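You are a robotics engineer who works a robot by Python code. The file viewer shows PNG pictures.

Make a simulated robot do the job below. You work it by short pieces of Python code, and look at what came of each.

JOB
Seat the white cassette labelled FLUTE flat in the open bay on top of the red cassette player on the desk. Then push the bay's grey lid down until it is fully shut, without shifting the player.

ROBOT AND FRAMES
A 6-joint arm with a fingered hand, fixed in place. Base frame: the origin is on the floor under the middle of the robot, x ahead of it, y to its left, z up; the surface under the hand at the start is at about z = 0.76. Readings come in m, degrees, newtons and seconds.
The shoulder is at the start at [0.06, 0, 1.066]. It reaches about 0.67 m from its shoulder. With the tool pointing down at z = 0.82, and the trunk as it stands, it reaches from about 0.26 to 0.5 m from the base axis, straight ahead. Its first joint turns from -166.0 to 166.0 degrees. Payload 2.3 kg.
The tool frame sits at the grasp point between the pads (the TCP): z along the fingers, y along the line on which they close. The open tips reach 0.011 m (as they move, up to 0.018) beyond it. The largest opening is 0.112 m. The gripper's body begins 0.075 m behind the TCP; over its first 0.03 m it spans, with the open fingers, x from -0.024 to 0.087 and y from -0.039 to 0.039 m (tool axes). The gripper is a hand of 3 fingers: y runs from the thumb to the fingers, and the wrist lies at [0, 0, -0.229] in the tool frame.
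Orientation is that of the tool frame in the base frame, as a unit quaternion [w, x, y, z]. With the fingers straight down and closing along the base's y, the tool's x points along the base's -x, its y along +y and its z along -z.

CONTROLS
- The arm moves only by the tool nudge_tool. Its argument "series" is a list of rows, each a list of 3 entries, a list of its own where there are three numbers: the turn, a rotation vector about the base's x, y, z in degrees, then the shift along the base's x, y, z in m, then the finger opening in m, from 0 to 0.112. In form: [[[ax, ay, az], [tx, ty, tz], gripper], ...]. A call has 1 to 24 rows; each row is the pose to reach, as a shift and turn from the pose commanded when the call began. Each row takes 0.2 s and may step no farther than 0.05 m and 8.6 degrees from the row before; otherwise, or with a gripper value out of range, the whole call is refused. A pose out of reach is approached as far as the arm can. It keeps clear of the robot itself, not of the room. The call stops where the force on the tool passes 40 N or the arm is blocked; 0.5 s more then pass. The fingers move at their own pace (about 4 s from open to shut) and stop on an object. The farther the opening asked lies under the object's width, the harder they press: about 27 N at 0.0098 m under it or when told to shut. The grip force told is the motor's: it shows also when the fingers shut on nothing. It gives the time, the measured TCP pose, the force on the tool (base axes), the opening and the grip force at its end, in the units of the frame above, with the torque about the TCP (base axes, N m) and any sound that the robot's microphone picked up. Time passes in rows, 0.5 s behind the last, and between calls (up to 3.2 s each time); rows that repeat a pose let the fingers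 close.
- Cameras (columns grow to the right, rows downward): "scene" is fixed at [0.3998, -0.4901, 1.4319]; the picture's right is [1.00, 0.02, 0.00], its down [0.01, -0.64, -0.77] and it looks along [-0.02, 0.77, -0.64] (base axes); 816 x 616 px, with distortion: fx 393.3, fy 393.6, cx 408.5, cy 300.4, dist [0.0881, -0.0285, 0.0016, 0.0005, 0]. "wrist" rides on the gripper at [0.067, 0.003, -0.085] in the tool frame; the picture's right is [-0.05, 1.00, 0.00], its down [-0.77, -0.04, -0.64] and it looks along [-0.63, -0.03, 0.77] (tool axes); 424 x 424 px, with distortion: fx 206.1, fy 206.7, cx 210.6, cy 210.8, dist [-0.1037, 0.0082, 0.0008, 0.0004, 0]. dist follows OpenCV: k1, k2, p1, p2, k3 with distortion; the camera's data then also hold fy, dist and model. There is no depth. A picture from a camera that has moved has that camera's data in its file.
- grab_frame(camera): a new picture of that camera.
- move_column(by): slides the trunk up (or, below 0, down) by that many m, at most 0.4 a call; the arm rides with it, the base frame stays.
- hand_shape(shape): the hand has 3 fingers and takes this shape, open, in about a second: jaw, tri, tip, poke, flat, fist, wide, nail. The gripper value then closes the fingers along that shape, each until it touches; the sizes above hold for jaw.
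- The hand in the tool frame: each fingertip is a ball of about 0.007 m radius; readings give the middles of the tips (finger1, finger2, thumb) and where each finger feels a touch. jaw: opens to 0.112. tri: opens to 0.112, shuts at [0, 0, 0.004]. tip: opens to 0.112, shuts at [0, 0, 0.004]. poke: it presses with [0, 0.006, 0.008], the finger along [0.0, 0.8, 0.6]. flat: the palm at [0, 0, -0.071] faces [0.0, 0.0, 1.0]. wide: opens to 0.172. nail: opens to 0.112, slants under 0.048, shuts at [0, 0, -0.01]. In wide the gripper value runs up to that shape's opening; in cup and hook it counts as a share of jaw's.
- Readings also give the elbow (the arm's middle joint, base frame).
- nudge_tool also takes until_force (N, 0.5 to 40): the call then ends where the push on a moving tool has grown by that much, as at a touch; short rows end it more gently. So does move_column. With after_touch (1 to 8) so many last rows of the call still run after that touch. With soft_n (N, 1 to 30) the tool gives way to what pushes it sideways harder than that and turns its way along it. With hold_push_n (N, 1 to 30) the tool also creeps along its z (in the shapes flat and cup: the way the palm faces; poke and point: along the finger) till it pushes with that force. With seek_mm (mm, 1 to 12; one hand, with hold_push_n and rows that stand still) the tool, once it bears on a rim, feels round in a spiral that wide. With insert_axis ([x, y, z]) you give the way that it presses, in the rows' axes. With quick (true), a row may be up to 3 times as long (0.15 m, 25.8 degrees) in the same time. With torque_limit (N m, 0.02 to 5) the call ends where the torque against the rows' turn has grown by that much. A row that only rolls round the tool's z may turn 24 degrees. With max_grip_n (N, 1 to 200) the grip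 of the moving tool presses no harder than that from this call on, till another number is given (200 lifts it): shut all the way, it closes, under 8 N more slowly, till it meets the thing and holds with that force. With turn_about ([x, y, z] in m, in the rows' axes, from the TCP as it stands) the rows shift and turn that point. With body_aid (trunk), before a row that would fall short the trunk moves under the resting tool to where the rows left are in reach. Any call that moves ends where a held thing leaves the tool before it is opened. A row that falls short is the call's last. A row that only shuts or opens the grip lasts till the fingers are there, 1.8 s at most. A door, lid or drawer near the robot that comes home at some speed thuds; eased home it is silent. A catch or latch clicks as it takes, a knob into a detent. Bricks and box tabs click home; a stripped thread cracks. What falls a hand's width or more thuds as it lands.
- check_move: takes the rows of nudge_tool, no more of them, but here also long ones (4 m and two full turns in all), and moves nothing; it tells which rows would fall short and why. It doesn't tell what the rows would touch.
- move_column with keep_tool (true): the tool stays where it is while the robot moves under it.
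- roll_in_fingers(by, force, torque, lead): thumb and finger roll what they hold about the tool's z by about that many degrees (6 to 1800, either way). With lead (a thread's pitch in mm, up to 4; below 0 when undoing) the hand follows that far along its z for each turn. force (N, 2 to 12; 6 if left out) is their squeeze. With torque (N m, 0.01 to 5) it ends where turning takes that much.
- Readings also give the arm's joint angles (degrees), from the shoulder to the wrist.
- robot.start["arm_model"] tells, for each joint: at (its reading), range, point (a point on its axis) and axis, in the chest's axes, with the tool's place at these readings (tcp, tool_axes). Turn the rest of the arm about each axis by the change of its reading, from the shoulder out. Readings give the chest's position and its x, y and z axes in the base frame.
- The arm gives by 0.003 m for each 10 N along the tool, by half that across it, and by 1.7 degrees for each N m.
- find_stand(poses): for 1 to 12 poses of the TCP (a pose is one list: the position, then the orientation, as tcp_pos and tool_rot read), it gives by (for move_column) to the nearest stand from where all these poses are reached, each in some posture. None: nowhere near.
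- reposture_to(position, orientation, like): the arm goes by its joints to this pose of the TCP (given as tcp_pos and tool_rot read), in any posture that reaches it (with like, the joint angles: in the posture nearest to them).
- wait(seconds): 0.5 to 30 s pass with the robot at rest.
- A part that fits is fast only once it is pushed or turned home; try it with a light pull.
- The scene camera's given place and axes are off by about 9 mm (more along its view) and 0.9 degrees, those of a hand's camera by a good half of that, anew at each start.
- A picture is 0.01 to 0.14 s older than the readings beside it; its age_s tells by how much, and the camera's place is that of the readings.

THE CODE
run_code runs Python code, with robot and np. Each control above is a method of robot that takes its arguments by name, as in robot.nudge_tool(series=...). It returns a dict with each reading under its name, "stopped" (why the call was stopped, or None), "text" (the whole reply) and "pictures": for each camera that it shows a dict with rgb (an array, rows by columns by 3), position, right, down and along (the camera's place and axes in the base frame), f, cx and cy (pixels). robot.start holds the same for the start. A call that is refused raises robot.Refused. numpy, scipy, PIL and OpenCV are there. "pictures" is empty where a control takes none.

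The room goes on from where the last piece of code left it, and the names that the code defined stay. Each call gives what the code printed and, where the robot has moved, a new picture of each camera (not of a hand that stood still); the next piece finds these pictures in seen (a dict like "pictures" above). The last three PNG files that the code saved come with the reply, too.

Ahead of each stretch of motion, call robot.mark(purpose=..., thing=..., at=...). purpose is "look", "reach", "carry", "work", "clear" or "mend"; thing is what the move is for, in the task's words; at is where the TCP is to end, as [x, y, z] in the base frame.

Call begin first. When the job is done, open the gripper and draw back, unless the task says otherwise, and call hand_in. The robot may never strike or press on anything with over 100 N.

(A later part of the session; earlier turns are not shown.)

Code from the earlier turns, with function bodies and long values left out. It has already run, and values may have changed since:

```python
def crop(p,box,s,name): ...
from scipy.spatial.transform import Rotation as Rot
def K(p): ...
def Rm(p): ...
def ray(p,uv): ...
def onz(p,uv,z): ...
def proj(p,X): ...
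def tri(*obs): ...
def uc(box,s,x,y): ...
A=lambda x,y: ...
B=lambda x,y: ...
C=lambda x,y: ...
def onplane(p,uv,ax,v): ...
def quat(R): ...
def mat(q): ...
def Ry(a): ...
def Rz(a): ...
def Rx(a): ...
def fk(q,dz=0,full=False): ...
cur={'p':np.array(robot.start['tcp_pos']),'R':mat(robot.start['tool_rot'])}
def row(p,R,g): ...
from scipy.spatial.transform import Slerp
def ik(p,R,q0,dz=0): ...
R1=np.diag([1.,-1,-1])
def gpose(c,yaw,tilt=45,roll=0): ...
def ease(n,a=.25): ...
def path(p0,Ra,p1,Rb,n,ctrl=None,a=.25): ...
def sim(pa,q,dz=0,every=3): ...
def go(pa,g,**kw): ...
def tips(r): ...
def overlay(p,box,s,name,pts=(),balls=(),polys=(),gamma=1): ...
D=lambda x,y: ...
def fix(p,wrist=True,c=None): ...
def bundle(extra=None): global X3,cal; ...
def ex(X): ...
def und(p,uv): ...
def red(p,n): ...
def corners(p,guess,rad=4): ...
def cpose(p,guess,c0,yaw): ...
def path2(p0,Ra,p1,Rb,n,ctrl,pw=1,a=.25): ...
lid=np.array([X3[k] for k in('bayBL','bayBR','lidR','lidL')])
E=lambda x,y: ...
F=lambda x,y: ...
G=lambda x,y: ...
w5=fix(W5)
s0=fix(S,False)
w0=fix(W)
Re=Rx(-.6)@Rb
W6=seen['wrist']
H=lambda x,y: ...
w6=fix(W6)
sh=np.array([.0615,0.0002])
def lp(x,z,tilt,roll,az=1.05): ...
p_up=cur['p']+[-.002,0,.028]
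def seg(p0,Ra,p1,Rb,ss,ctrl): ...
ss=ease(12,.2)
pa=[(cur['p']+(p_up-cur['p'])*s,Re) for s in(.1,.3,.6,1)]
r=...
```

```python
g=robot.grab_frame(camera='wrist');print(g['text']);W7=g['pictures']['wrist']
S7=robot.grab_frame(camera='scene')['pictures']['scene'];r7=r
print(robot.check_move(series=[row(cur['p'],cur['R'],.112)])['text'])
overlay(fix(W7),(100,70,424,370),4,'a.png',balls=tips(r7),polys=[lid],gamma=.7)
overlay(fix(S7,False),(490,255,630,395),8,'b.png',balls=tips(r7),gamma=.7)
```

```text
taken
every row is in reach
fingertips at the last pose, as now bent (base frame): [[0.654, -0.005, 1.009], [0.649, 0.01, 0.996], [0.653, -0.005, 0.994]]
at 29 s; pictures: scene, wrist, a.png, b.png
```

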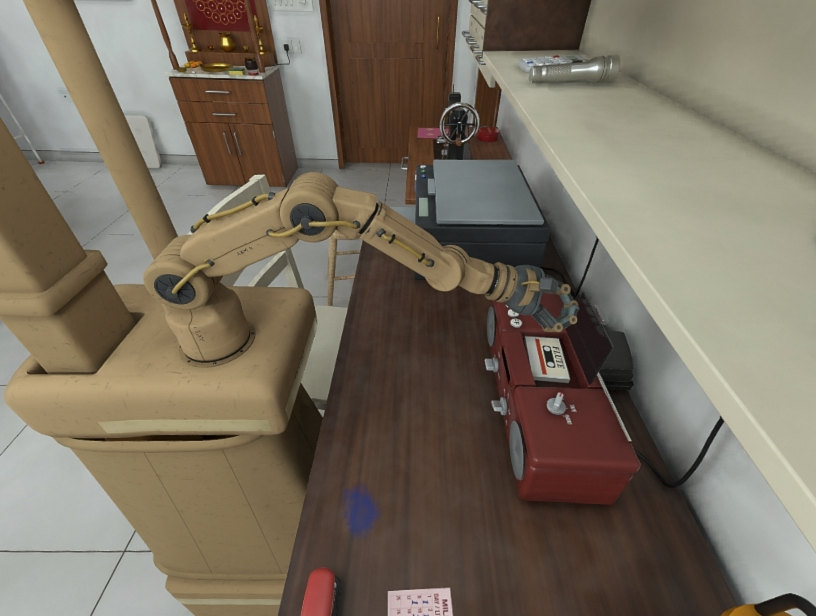

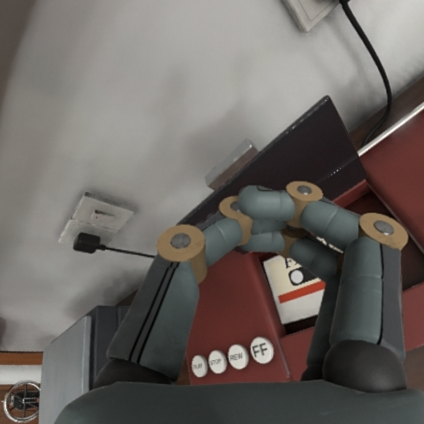

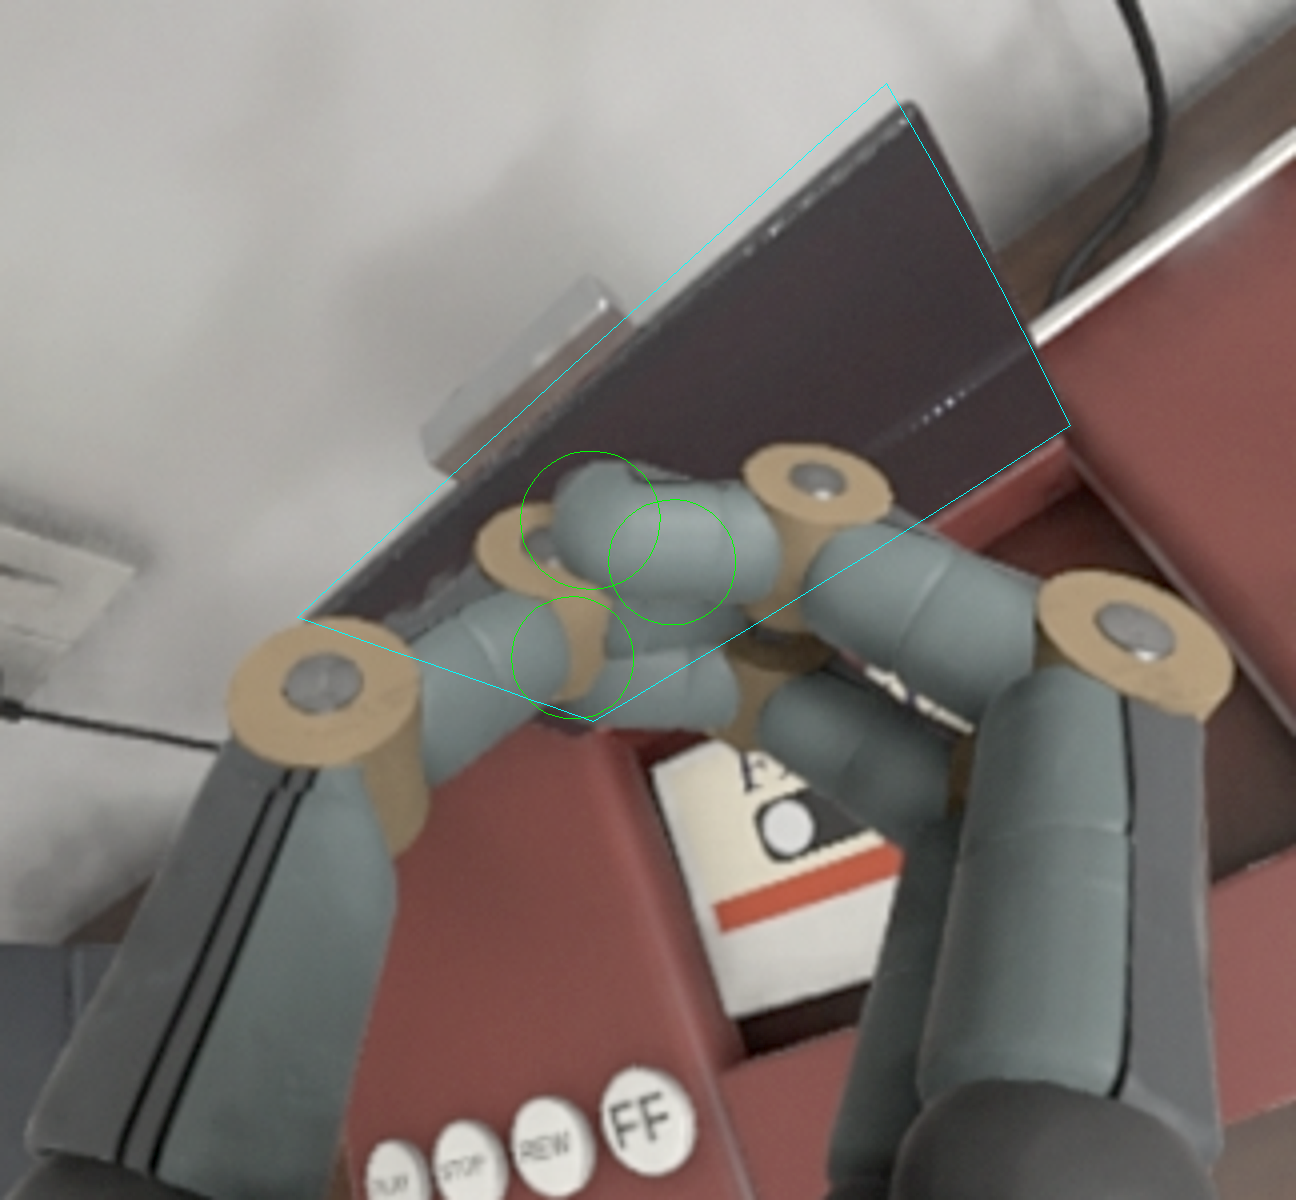

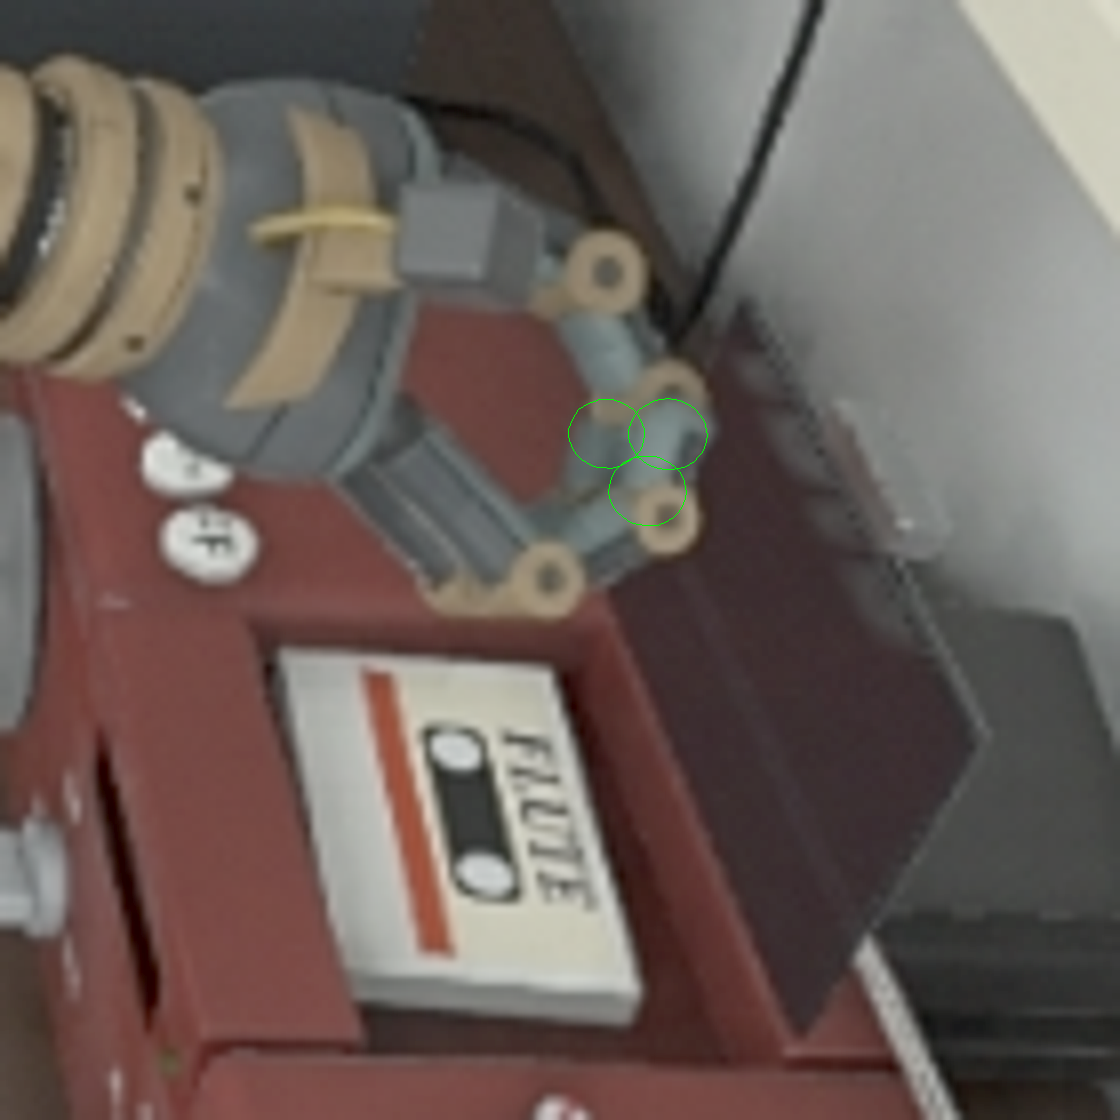

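```python
I=lambda x,y:uc((100,70),4,x,y);J=lambda x,y:uc((490,255),8,x,y);w7=fix(W7)
print('tR',tri((w7,I(910,103)),(s0,J(988,735))))
print('tL',tri((w7,I(300,620)),(s0,J(750,300))))
print('tab hl',tri((w7,I(603,303)),(s0,J(903,523))))
print('tab backR',tri((w7,I(590,275)),(s0,J(948,532))))
print('tab L',tri((w7,I(428,458)),(s0,J(835,402))))
print('tab backL',tri((w7,I(420,432)),(s0,J(872,405))))
print('hR',tri((w7,I(1072,428)),(s0,J(803,1036)),(w6,H(1218,168))))
print('hL',tri((w7,I(580,737)),(s0,J(613,562)),(w6,H(108,110))))
overlay(s0,(570,285,625,385),12,'a.png',gamma=.8)
overlay(w7,(195,85,345,205),8,'b.png',gamma=1)
```

```text
tR (array([ 0.7025, -0.0569,  0.9817]), [np.float64(0.002061607761402664), np.float64(0.002061607761402621)])
tL (array([0.7042, 0.0798, 0.979 ]), [np.float64(0.0001904843009856329), np.float64(0.00019048430098588952)])
tab hl (array([ 0.7013, -0.009 ,  0.9917]), [np.float64(0.0016725620087269103), np.float64(0.0016725620087269506)])
tab backR (array([ 0.7107, -0.0089,  0.9896]), [np.float64(0.0015754046363368023), np.float64(0.0015754046363367633)])
tab L (array([0.7016, 0.029 , 0.9913]), [np.float64(0.001127893609709877), np.float64(0.0011278936097098647)])
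tab backL (array([0.7099, 0.0302, 0.9898]), [np.float64(0.0010626156621908358), np.float64(0.0010626156621911223)])
hR (array([ 0.693 , -0.0572,  0.8936]), [np.float64(0.0023024120177310907), np.float64(0.0024532122527936547), np.float64(0.0003435847043788564)])
hL (array([0.6848, 0.0658, 0.9092]), [np.float64(0.0017136942307451409), np.float64(0.003963227393483367), np.float64(0.0024264468091898714)])
at 29 s; pictures: a.png, b.png
```

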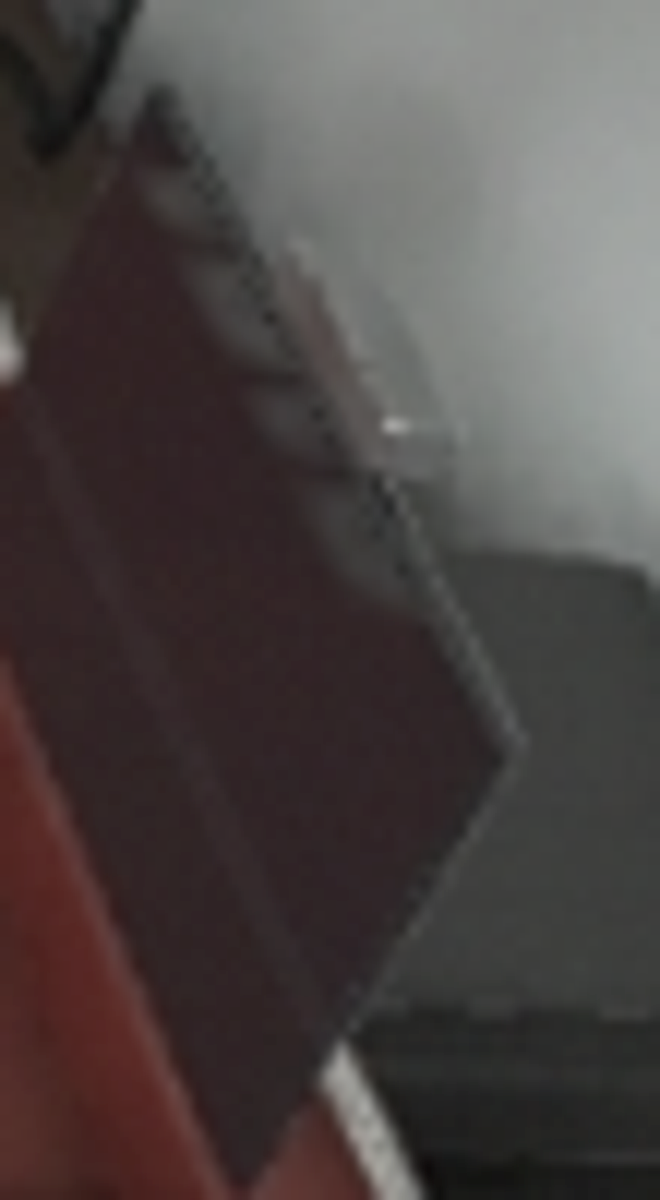

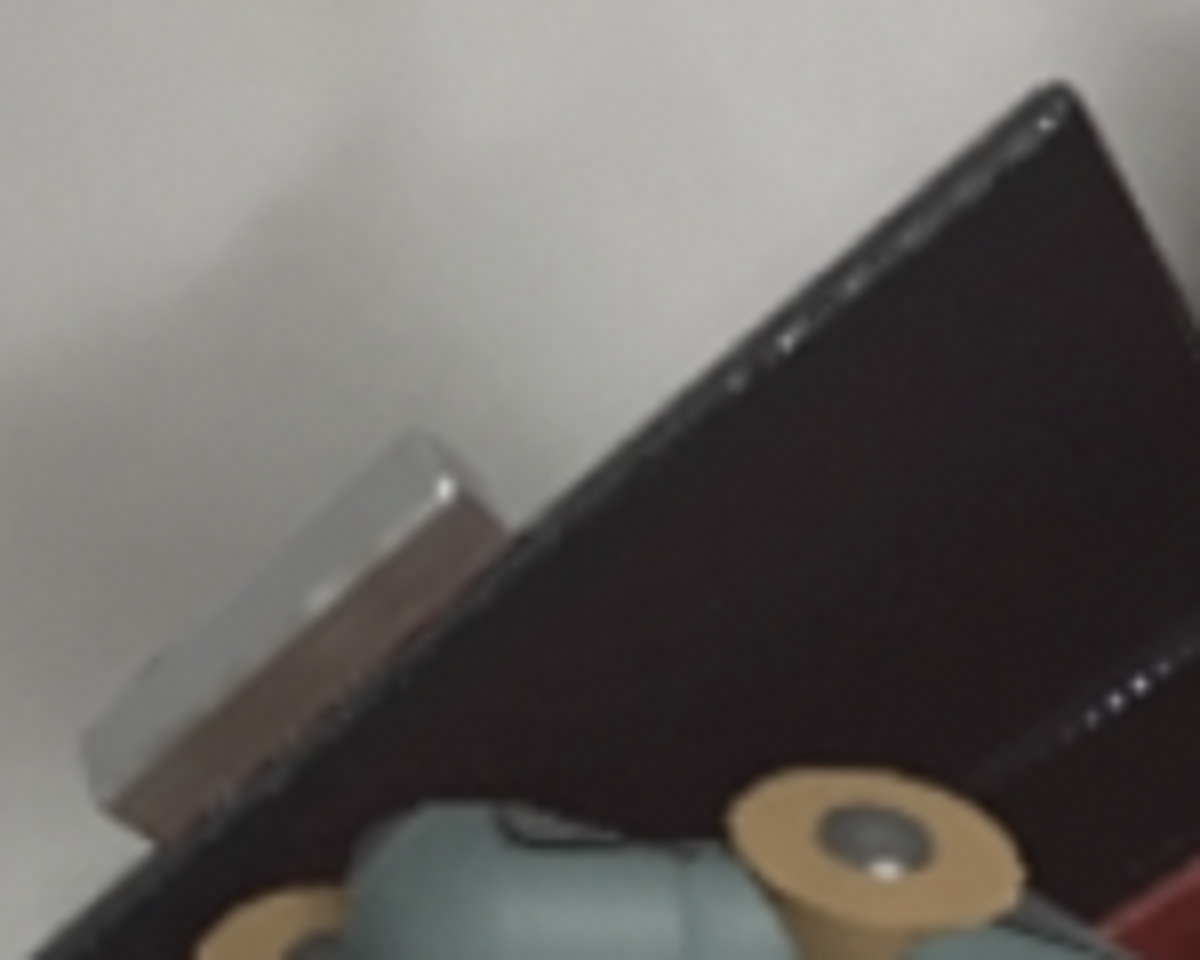

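```python
robot.mark(purpose='mend',thing="hand shape for the bay's grey lid",at=[.668,.011,1.005])
r=robot.hand_shape(shape='flat');print(r['text']);print(tips(r))
```

```text
time_s: 30.2
tcp_pos: [0.6693, 0.0131, 1.0059]
tool_rot: [-0.228, 0.75, -0.303, 0.541]
force: [-0.1, 0.5, -0.1]
ft_torque: [0.02, 0.01, -0.01]
width: 0.0
gripper_force: 0.1
shape: flat
fingertips: [[0.0104, 0.0119, 0.0121], [-0.0098, 0.0122, 0.0126], [-0.0002, 0.0194, 0.0]]
joint angles: [-1.2, 54.3, 0.0, 71.4, 6.3, -20.3, 139.1]
elbow: [0.2617, 0.0026, 1.1737]
trunk travel left (down, up): [-0.421, 0.169]
chest position: [0.0011, 0.0004, 1.0667]
chest axes: [[1.0, 0.0, 0.0], [0.0, 1.0, -0.0012], [0.0, 0.0012, 1.0]]
[[ 0.6807 -0.0025  1.0012]
 [ 0.6765  0.0115  0.9872]
 [ 0.6652 -0.0006  0.9928]]
at 30 s; pictures: scene, wrist
```

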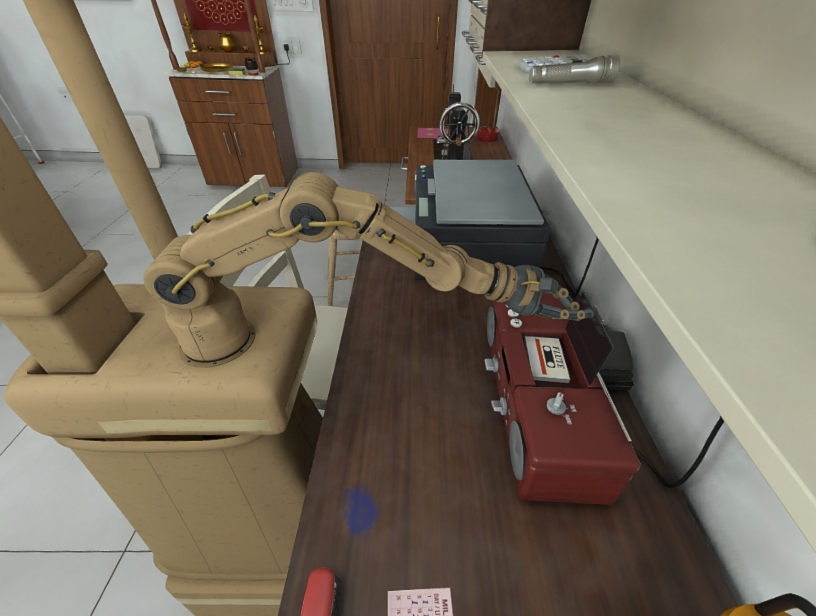

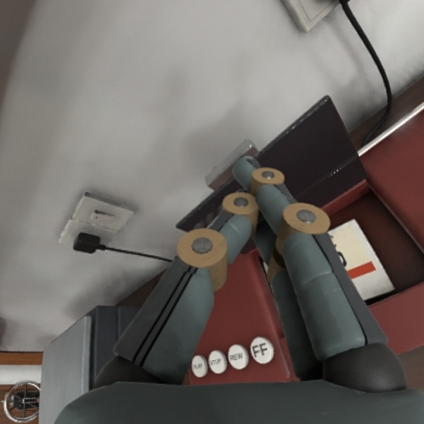

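```python
ft=np.array([-.0099,.012,.0123])
def tp(x,z,tilt,roll=-25,y=-.037):
    T=np.array([x,y,z]);az=0
    for _ in range(5):
        R=Rz(az)@Ry(-tilt)@R1@Rz(roll);p=T-R@ft;az=np.degrees(np.arctan2(p[1]-sh[1],p[0]-sh[0]))
    return p,R
Hh=np.array([.695,.889]);Ll=.0923
def arc(phi,s,tilt,gap=0):
    f=np.radians(phi);a=np.radians(min(95-tilt,phi))
    Ee=Hh+Ll*np.array([-np.cos(f),np.sin(f)])+.002*np.array([np.sin(f),np.cos(f)])
    return Ee+s*np.array([np.cos(a),-np.sin(a)])+(.0075+gap)*np.array([np.sin(a),np.cos(a)])
T0=cur['p']+cur['R']@ft;Th=arc(95,.021,75,.005);print(T0,Th)
pts=[T0,np.array([.672,-.037,1.008]),np.array([.69,-.037,1.008]),np.array([Th[0],-.037,Th[1]])]
pa=[]
for s in ease(13,.25):
    s=min(s,1);q=pts
    while len(q)>1:q=[(1-s)*x+s*y for x,y in zip(q[:-1],q[1:])]
    k=min(1,s/.85);pa.append(tp(q[0][0],q[0][2],72+3*s,45-70*k,q[0][1]))
q=sim(pa,r['joint angles'],every=1)
phis=np.array([95,92,87,81,74,67,60,53,46,39,32,25,19,14,10])
pc=[]
for f in phis:
    t=np.interp(f,[0,20,45,70,85,95],[42,45,52,62,69,75]);s=np.interp(f,[0,70,95],[.014,.016,.021])
    pc.append(tp(*arc(f,s,t),t))
q=sim(pc,q,every=1)
print(robot.check_move(series=[row(p,R,.112) for p,R in pa+pc[:11]])['text'])
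```

```text
[0.6749 0.01   0.9865] [0.729  0.9853]
0 [ -1.  54.   0.  73.   6. -21. 139.] 0.0 [0.6678 0.0095 1.006 ] wrist [0.45   0.0062 1.0765]
1 [ -0.  53.   0.  73.   6. -21. 135.] 0.0 [0.6676 0.0045 1.0086] wrist [0.4496 0.0029 1.0786]
2 [  0.  53.   0.  73.   6. -21. 128.] 0.0 [ 0.6677 -0.0027  1.0122] wrist [ 0.4494 -0.0016  1.0814]
3 [  1.  53.   0.  72.   5. -21. 120.] 0.0 [ 0.6691 -0.0099  1.0154] wrist [ 0.4504 -0.0063  1.0834]
4 [  1.  53.   0.  71.   5. -20. 111.] 0.0 [ 0.6716 -0.015   1.017 ] wrist [ 0.4527 -0.0095  1.0838]
5 [  2.  55.   0.  69.   5. -20. 103.] 0.0 [ 0.6755 -0.0184  1.0169] wrist [ 0.4562 -0.0117  1.0825]
6 [  2.  56.   0.  66.   5. -19.  94.] 0.0 [ 0.6805 -0.0204  1.0151] wrist [ 0.4609 -0.0131  1.0796]
7 [  2.  59.   0.  63.   5. -18.  85.] 0.0 [ 0.6869 -0.0213  1.0118] wrist [ 0.4669 -0.0138  1.0751]
8 [  2.  62.   0.  58.   4. -16.  77.] 0.0 [ 0.6945 -0.0216  1.0069] wrist [ 0.4742 -0.014   1.069 ]
9 [  2.  66.   0.  51.   4. -14.  68.] 0.0 [ 0.7034 -0.0215  1.0006] wrist [ 0.4828 -0.014   1.0616]
10 [  2.  70.   0.  44.   3. -10.  67.] 0.0 [ 0.7116 -0.0216  0.9963] wrist [ 0.4907 -0.0142  1.0563]
11 [ 2. 74.  0. 37.  2. -7. 66.] 0.0 [ 0.7169 -0.0216  0.9934] wrist [ 0.4958 -0.0142  1.0528]
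12 [ 2. 75.  0. 35.  2. -6. 66.] 0.0 [ 0.7187 -0.0216  0.9923] wrist [ 0.4976 -0.0143  1.0516]
0 [ 2. 75.  0. 37.  2. -8. 67.] 0.0 [ 0.717  -0.0216  0.9876] wrist [ 0.4959 -0.0142  1.0469]
1 [ 2. 72.  0. 41.  2. -7. 66.] 0.0 [ 0.7118 -0.0216  0.9879] wrist [ 0.4927 -0.0142  1.054 ]
2 [ 2. 68.  0. 47.  2. -5. 66.] 0.0 [ 0.7032 -0.0216  0.9878] wrist [ 0.4879 -0.0143  1.0654]
3 [ 2. 64.  0. 52.  2. -3. 65.] 0.0 [ 0.6928 -0.0216  0.987 ] wrist [ 0.482  -0.0143  1.076 ]
4 [ 2. 60.  0. 57.  5. -1. 60.] 0.0 [ 0.681  -0.0216  0.9849] wrist [ 0.4755 -0.0144  1.0858]
5 [ 2. 57.  0. 60. -3.  2. 67.] 0.0 [ 0.6699 -0.0216  0.9814] wrist [ 0.4701 -0.0145  1.0931]
6 [ 2. 56.  0. 63. -2.  4. 65.] 0.0 [ 0.6598 -0.0216  0.9763] wrist [ 0.4658 -0.0146  1.0976]
7 [ 2. 54.  0. 65. -2.  7. 64.] 0.0 [ 0.6505 -0.0217  0.97  ] wrist [ 0.4625 -0.0147  1.1007]
8 [ 2. 53.  0. 66. -3. 10. 63.] 0.0 [ 0.6419 -0.0217  0.9625] wrist [ 0.4606 -0.0148  1.1023]
9 [ 2. 53.  0. 67. -3. 11. 63.] 0.0 [ 0.6346 -0.0217  0.9558] wrist [ 0.4585 -0.015   1.102 ]
10 [ 2. 53.  0. 68. -4. 13. 62.] 0.0 [ 0.6284 -0.0217  0.9492] wrist [ 0.4574 -0.0151  1.1013]
11 [ 2. 53.  0. 68. -4. 15. 62.] 0.0 [ 0.6231 -0.0217  0.9417] wrist [ 0.4574 -0.0152  1.0996]
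12 [ 2. 53.  0. 68. -4. 16. 61.] 0.0 [ 0.6193 -0.0217  0.9348] wrist [ 0.4579 -0.0154  1.0971]
13 [ 2. 54.  0. 68. -4. 16. 61.] 0.0 [ 0.6166 -0.0217  0.9286] wrist [ 0.4573 -0.0154  1.0931]
14 [ 2. 54.  0. 68. -4. 16. 61.] 0.0 [ 0.6148 -0.0217  0.9235] wrist [ 0.4573 -0.0155  1.0896]
every row is in reach
fingertips at the last pose, as now bent (base frame): [[0.648, -0.029, 0.952], [0.635, -0.037, 0.939], [0.634, -0.039, 0.956]]
at 30 s; pictures: scene, wrist
```

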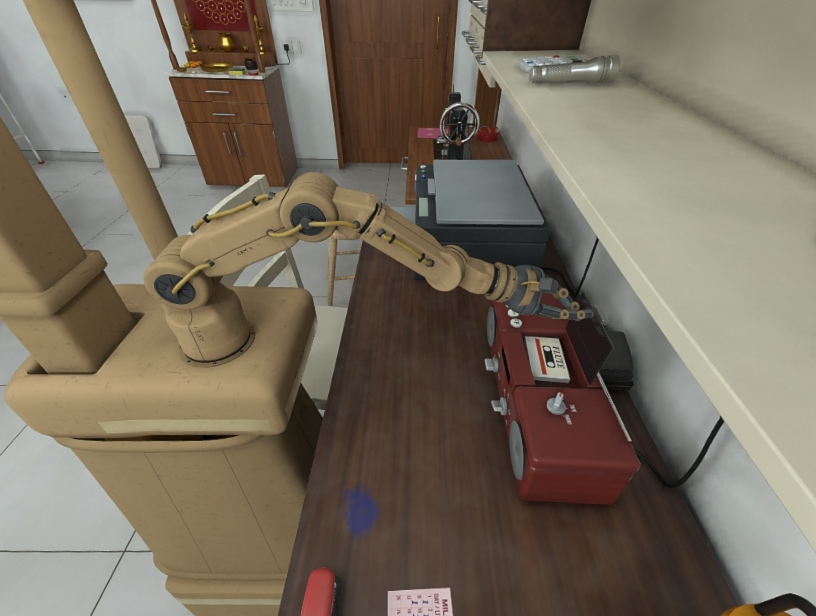

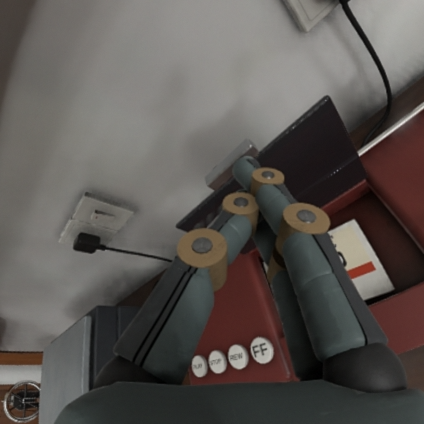

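```python
robot.mark(purpose='reach',thing="the bay's grey lid",at=list(map(float,pa[-1][0])))
r=go(pa,.112)
```

```text
time_s: 33.3
tcp_pos: [0.7201, -0.0225, 0.9921]
tool_rot: [0.141, 0.778, 0.156, 0.592]
force: [0.3, 0.0, -0.1]
ft_torque: [0.02, 0.01, 0.0]
width: 0.1058
gripper_force: 0.0
shape: flat
fingertips: [[0.0097, 0.0111, 0.0112], [-0.0106, 0.0122, 0.0108], [0.0006, 0.0195, -0.0015]]
joint angles: [2.1, 76.4, 0.0, 32.0, 1.2, -3.9, 66.0]
elbow: [0.2897, -0.0088, 1.0919]
joints allow a turn about the tool's z of: [110.0, -250.0]
trunk travel left (down, up): [-0.421, 0.169]
chest position: [0.0013, 0.0004, 1.0667]
chest axes: [[1.0, 0.0, -0.0002], [0.0, 1.0, -0.0011], [0.0002, 0.0011, 1.0]]
aim [ 0.7187 -0.0216  0.9923] tips [[ 0.7342 -0.029   1.0022]
 [ 0.7288 -0.0383  0.9849]
 [ 0.7203 -0.04    1.0009]]
at 33 s; pictures: scene, wrist
```

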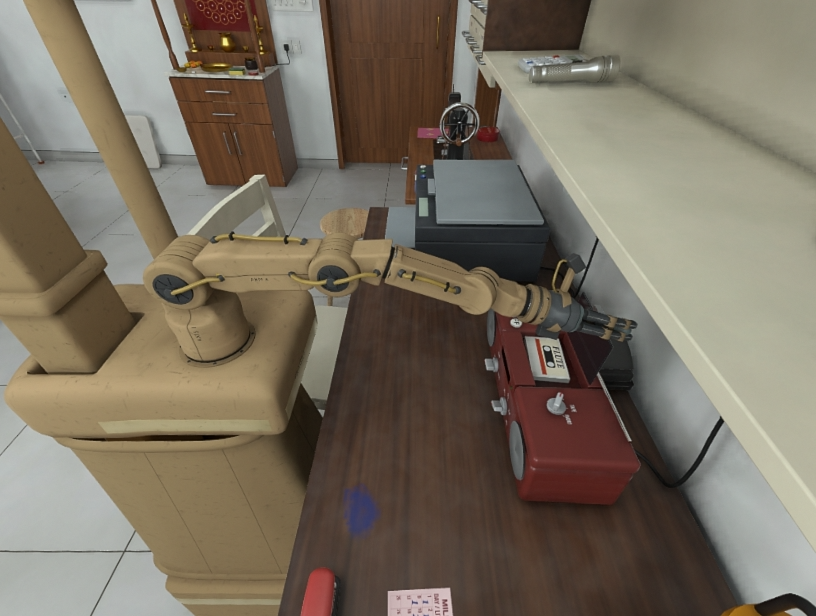

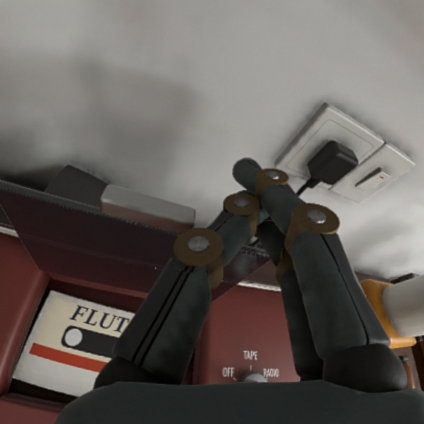

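```python
W8=seen['wrist'];S8=seen['scene'];r8=r;w8=fix(W8)
lid2=np.array([[.693,.077,.8935],[.693,-.058,.8935],[.703,-.058,.981],[.703,.077,.981]])
tab=np.array([[.701,.03,.991],[.701,-.01,.991],[.711,-.01,.99],[.711,.03,.99]])
overlay(w8,(0,140,340,400),4,'a.png',polys=[lid2,tab],balls=tips(r8),gamma=.6)
overlay(fix(S8,False),(560,295,650,395),11,'b.png',polys=[lid2],balls=tips(r8),gamma=.7)
```

```text
at 33 s; pictures: a.png, b.png
```

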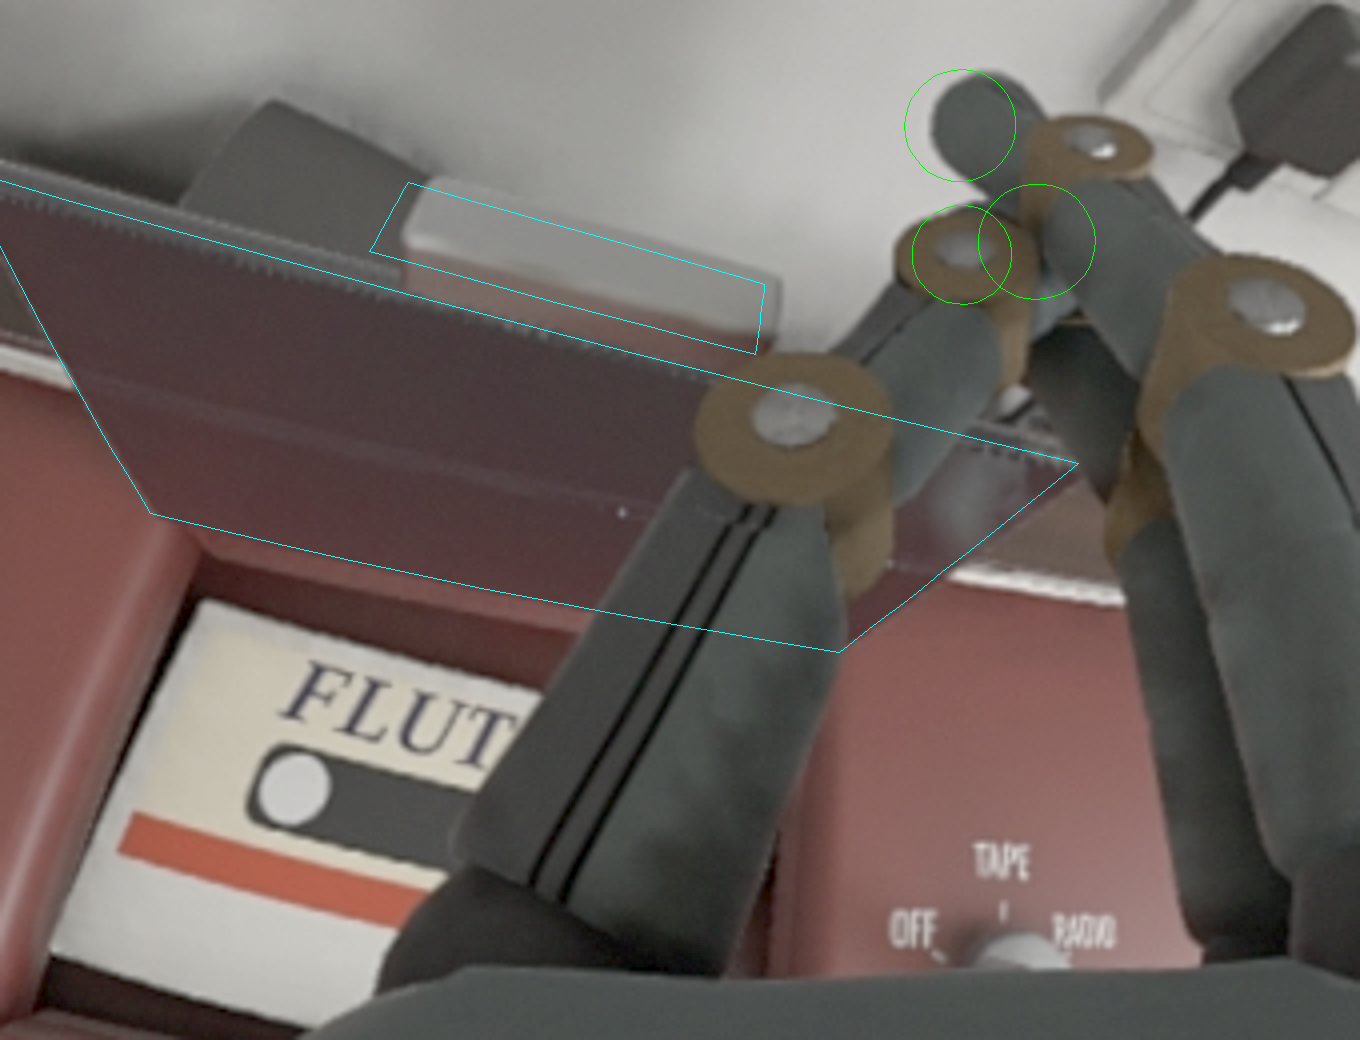

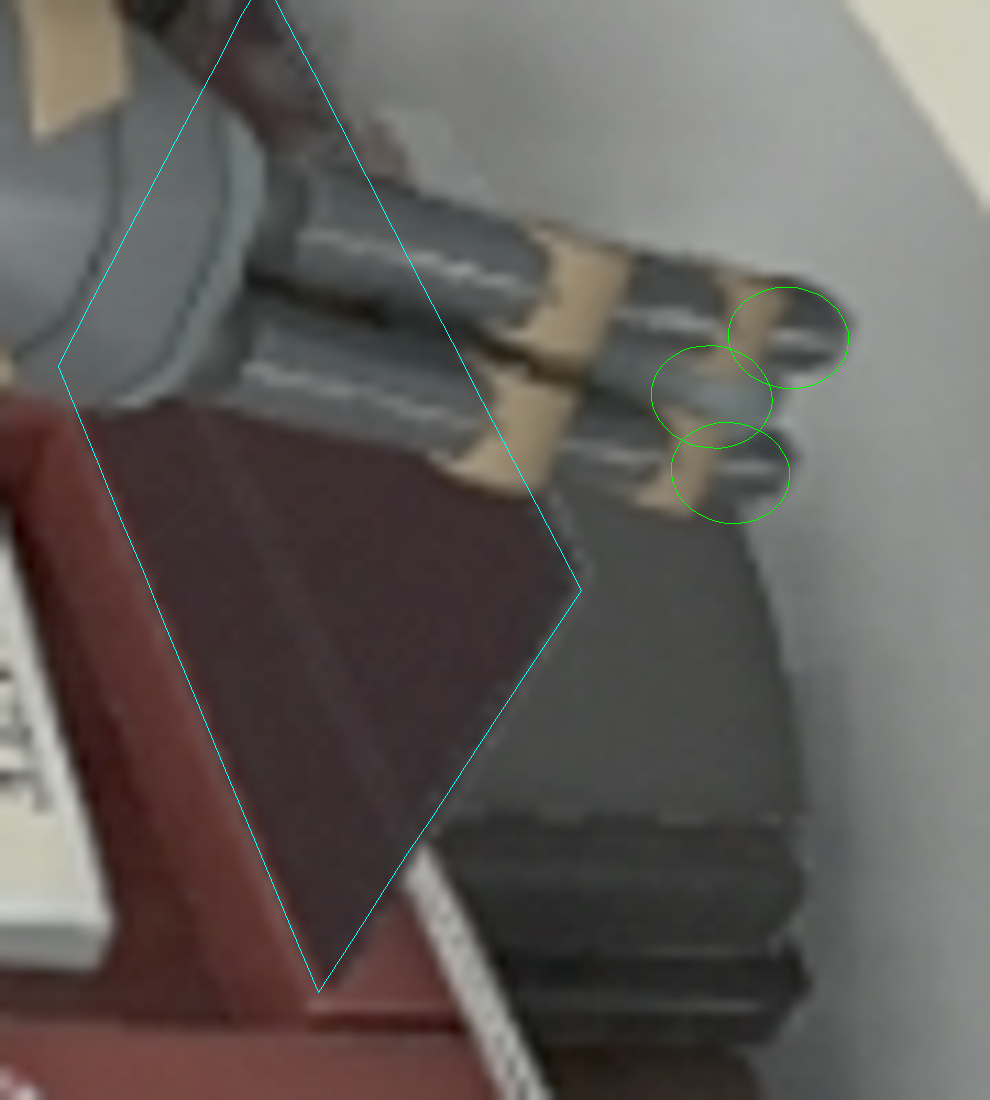

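```python
phis=np.array([95,92.5,89,85,80,74,67,60,53,46,39,32,25,19,14,10])
def tl(f): return np.interp(f,[0,20,45,70,85,95],[39,41,47,58,67,74.5])
pc=[]
for f in phis:
    t=tl(f);s=np.interp(f,[0,70,95],[.014,.016,.022]);gp=np.interp(f,[80,95],[0,.001])
    pc.append(tp(*arc(f,s,t,gp),t))
c=robot.check_move(series=[row(p,R,.112) for p,R in pc+[tp(*arc(-3,.014,39),39)]]);print(c['text'])
robot.mark(purpose='work',thing="the bay's grey lid",at=list(map(float,tp(*arc(0,.014,39),39)[0])))
if c['text'].startswith('every'): r=go(pc,.112,until_force=7)
```

```text
every row is in reach
fingertips at the last pose, as now bent (base frame): [[0.631, -0.028, 0.907], [0.617, -0.037, 0.896], [0.618, -0.039, 0.913]]
time_s: 39.2
tcp_pos: [0.6169, -0.0216, 0.9242]
tool_rot: [0.082, 0.921, 0.184, 0.333]
force: [-0.9, 0.7, 0.1]
ft_torque: [0.02, -0.01, 0.01]
width: 0.1058
gripper_force: 0.0
shape: flat
fingertips: [[0.0102, 0.0132, 0.0103], [-0.0101, 0.0128, 0.0109], [0.0005, 0.0209, 0.0008]]
joint angles: [2.4, 56.5, 0.0, 60.0, -6.9, 27.2, 58.1]
elbow: [0.269, -0.0061, 1.1682]
joints allow a turn about the tool's z of: [110.0, -230.0]
trunk travel left (down, up): [-0.421, 0.169]
chest position: [0.0012, 0.0004, 1.0667]
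chest axes: [[1.0, 0.0, -0.0001], [0.0, 1.0, -0.0011], [0.0001, 0.0011, 1.0]]
aim [ 0.6155 -0.0218  0.9238] tips [[ 0.6345 -0.03    0.9259]
 [ 0.6204 -0.0376  0.9135]
 [ 0.6237 -0.0406  0.9296]]
at 39 s; pictures: scene, wrist
```

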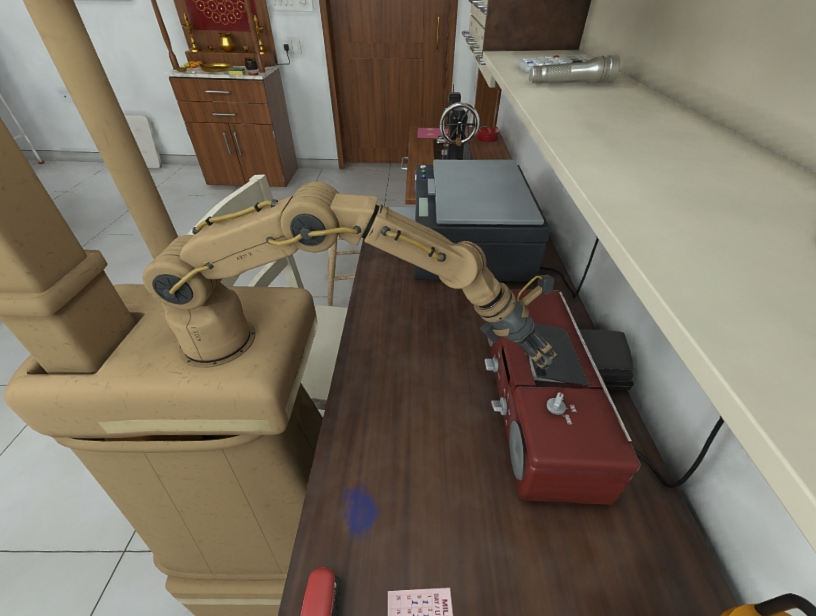

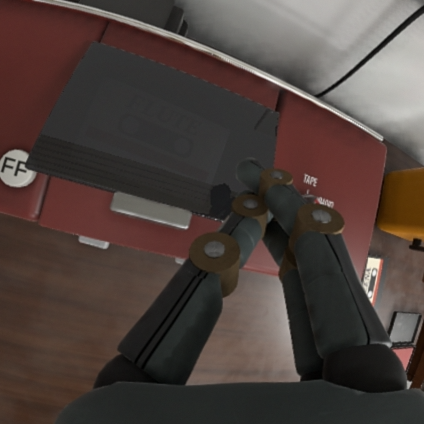

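```python
p0=cur['p'].copy();Rc=cur['R']
pa=[(p0+[-.0015*min(1,d/.014),0,-d],Rc) for d in (.003,.006,.009,.0115,.0135,.015,.016,.017,.018,.019,.020,.021,.022,.023)]
r=go(pa,.112,until_force=8)
```

```text
time_s: 42.4
tcp_pos: [0.6141, -0.0215, 0.9064]
tool_rot: [0.084, 0.919, 0.186, 0.336]
force: [-0.4, 0.3, 1.0]
ft_torque: [0.0, -0.02, 0.02]
width: 0.1058
gripper_force: 0.1
shape: flat
fingertips: [[0.0103, 0.0124, 0.0114], [-0.0092, 0.0136, 0.0102], [0.0005, 0.0209, 0.0008]]
joint angles: [2.4, 57.7, 0.0, 62.8, -6.1, 22.0, 59.7]
elbow: [0.271, -0.0132, 1.1614]
joints allow a turn about the tool's z of: [110.0, -230.0]
trunk travel left (down, up): [-0.421, 0.169]
chest position: [0.001, 0.0003, 1.0666]
chest axes: [[1.0, -0.0001, 0.0001], [0.0001, 1.0, -0.0011], [-0.0001, 0.0011, 1.0]]
heard: thud
stopped in row 13: the force on the tool changed by as much as was asked; the commanded pose now lies on the row's line, as far along as the tool got
aim [ 0.614  -0.0218  0.9008] tips [[ 0.6323 -0.0291  0.9072]
 [ 0.6181 -0.0379  0.8971]
 [ 0.6209 -0.0405  0.9119]]
at 42 s; pictures: scene, wrist
```

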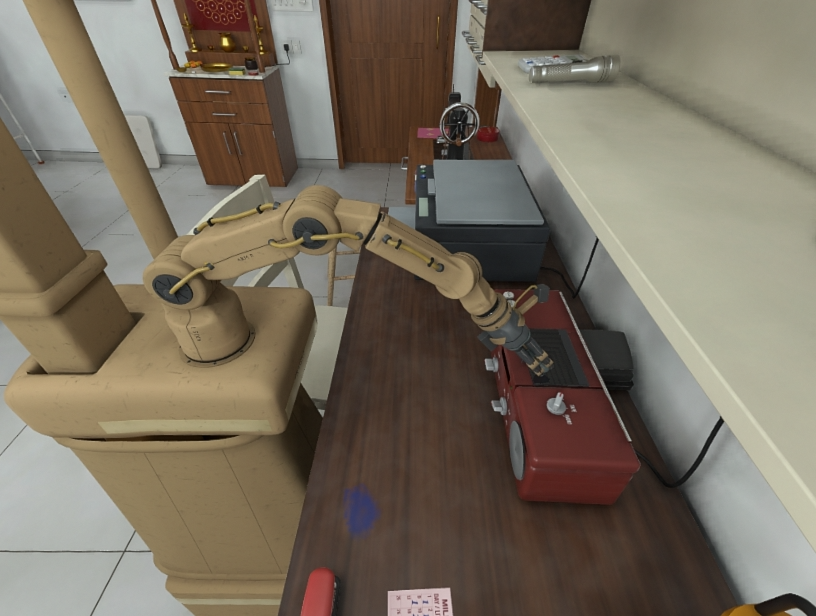

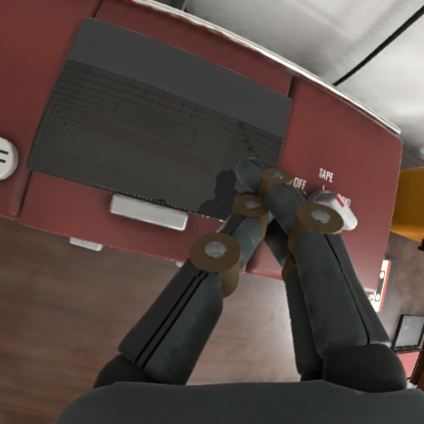

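```python
W9=seen['wrist'];S9=seen['scene'];w9=fix(W9)
overlay(w9,(0,0,330,290),4,'a.png',gamma=.6)
overlay(fix(S9,False),(490,310,610,410),10,'b.png',gamma=.7)
for z in (.889,.893,.897):
    print(z,[onz(w9,uv,z) for uv in ((86,16.5),(292,97),(25,168))])
```

```text
0.889 [array([0.6959, 0.076 , 0.889 ]), array([ 0.6973, -0.0592,  0.889 ]), array([0.6036, 0.076 , 0.889 ])]
0.893 [array([0.6927, 0.0736, 0.893 ]), array([ 0.694, -0.057,  0.893]), array([0.6035, 0.0735, 0.893 ])]
0.897 [array([0.6895, 0.0711, 0.897 ]), array([ 0.6908, -0.0548,  0.897 ]), array([0.6035, 0.0711, 0.897 ])]
at 42 s; pictures: a.png, b.png
```

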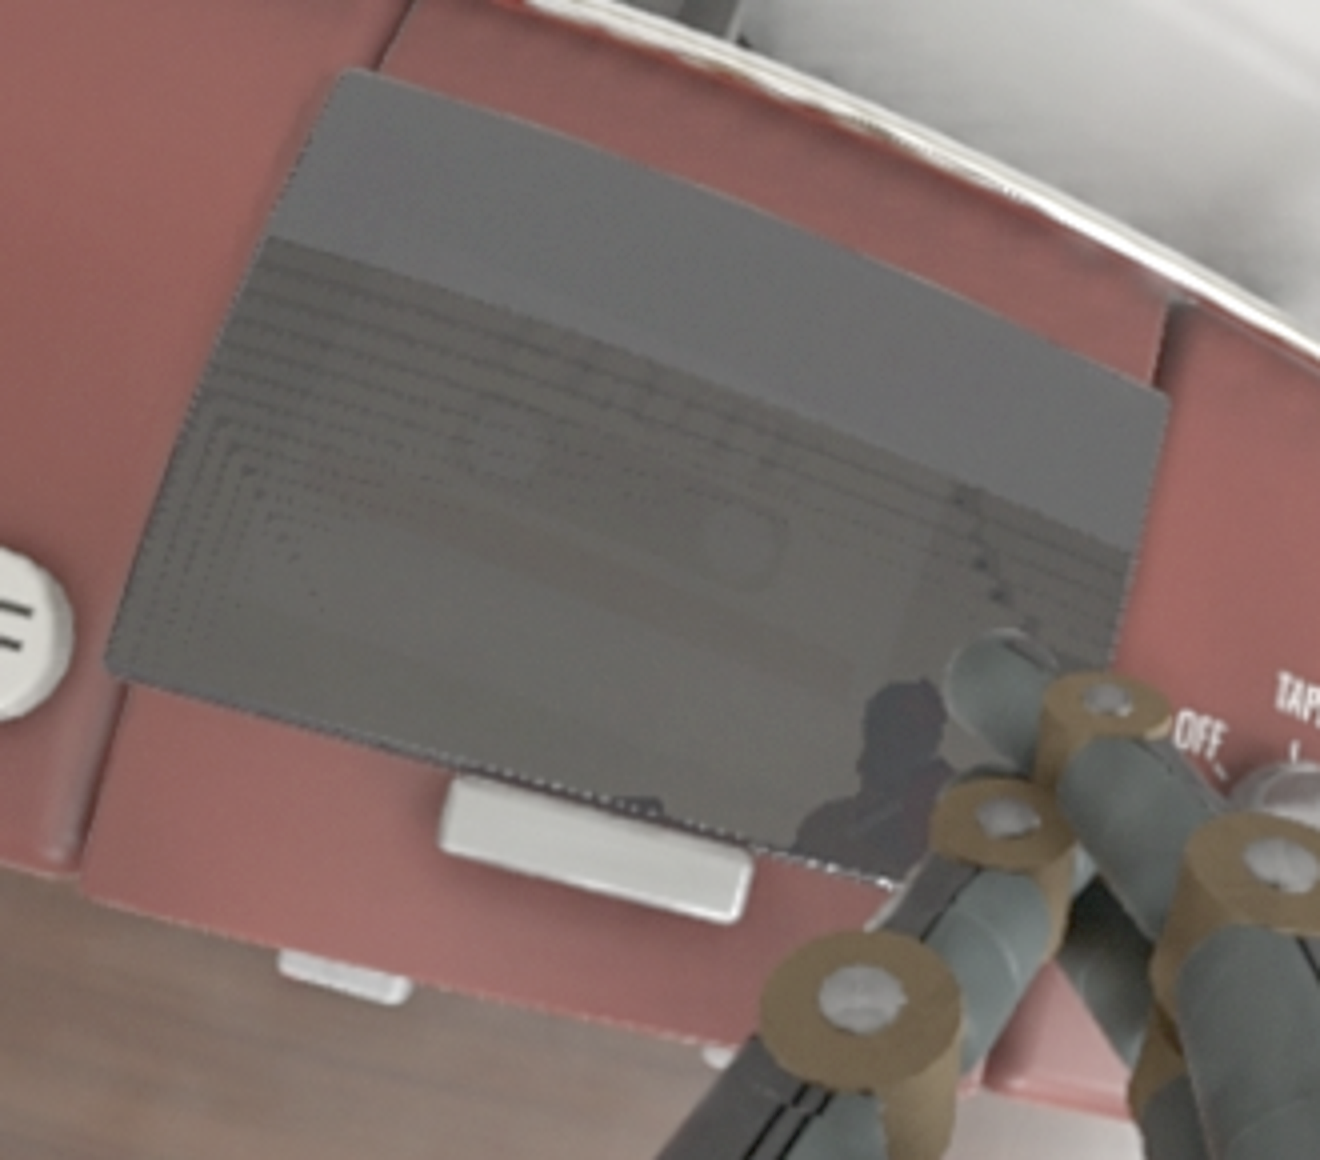

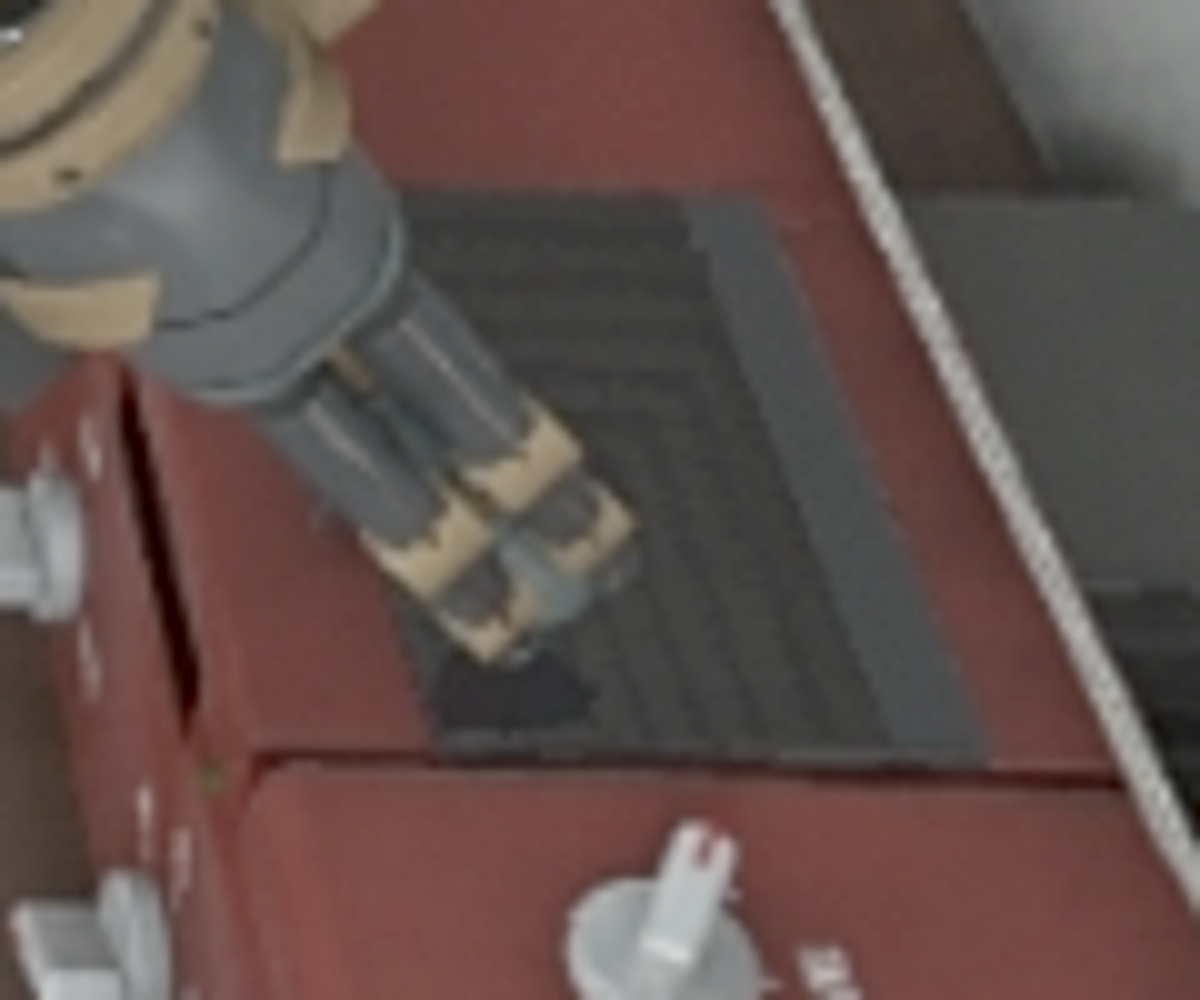

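```python
pz=np.array([.52,-.018,.99])
robot.mark(purpose='clear',thing="the bay's grey lid",at=list(map(float,pz)))
r=go(path(cur['p'],cur['R'],pz,cur['R'],9,ctrl=[cur['p']+[-.01,0,.06]],a=.35),.112)
```

```text
time_s: 44.7
tcp_pos: [0.5212, -0.0193, 0.9943]
tool_rot: [0.082, 0.921, 0.185, 0.334]
force: [1.5, 0.8, -0.7]
ft_torque: [0.01, -0.02, 0.04]
width: 0.1058
gripper_force: 0.1
shape: flat
fingertips: [[0.0099, 0.0139, 0.0092], [-0.0104, 0.0146, 0.0108], [-0.0004, 0.0226, -0.001]]
joint angles: [2.7, 24.4, 0.0, 99.9, -3.4, 18.0, 59.2]
elbow: [0.1828, -0.0048, 1.261]
joints allow a turn about the tool's z of: [110.0, -230.0]
trunk travel left (down, up): [-0.421, 0.169]
chest position: [0.0008, 0.0004, 1.0667]
chest axes: [[1.0, 0.0, 0.0003], [0.0, 1.0, -0.0011], [-0.0003, 0.0011, 1.0]]
aim [ 0.52  -0.018  0.99 ] tips [[ 0.5381 -0.0284  0.9969]
 [ 0.525  -0.0371  0.984 ]
 [ 0.5267 -0.0402  1.001 ]]
at 45 s; pictures: scene, wrist
```

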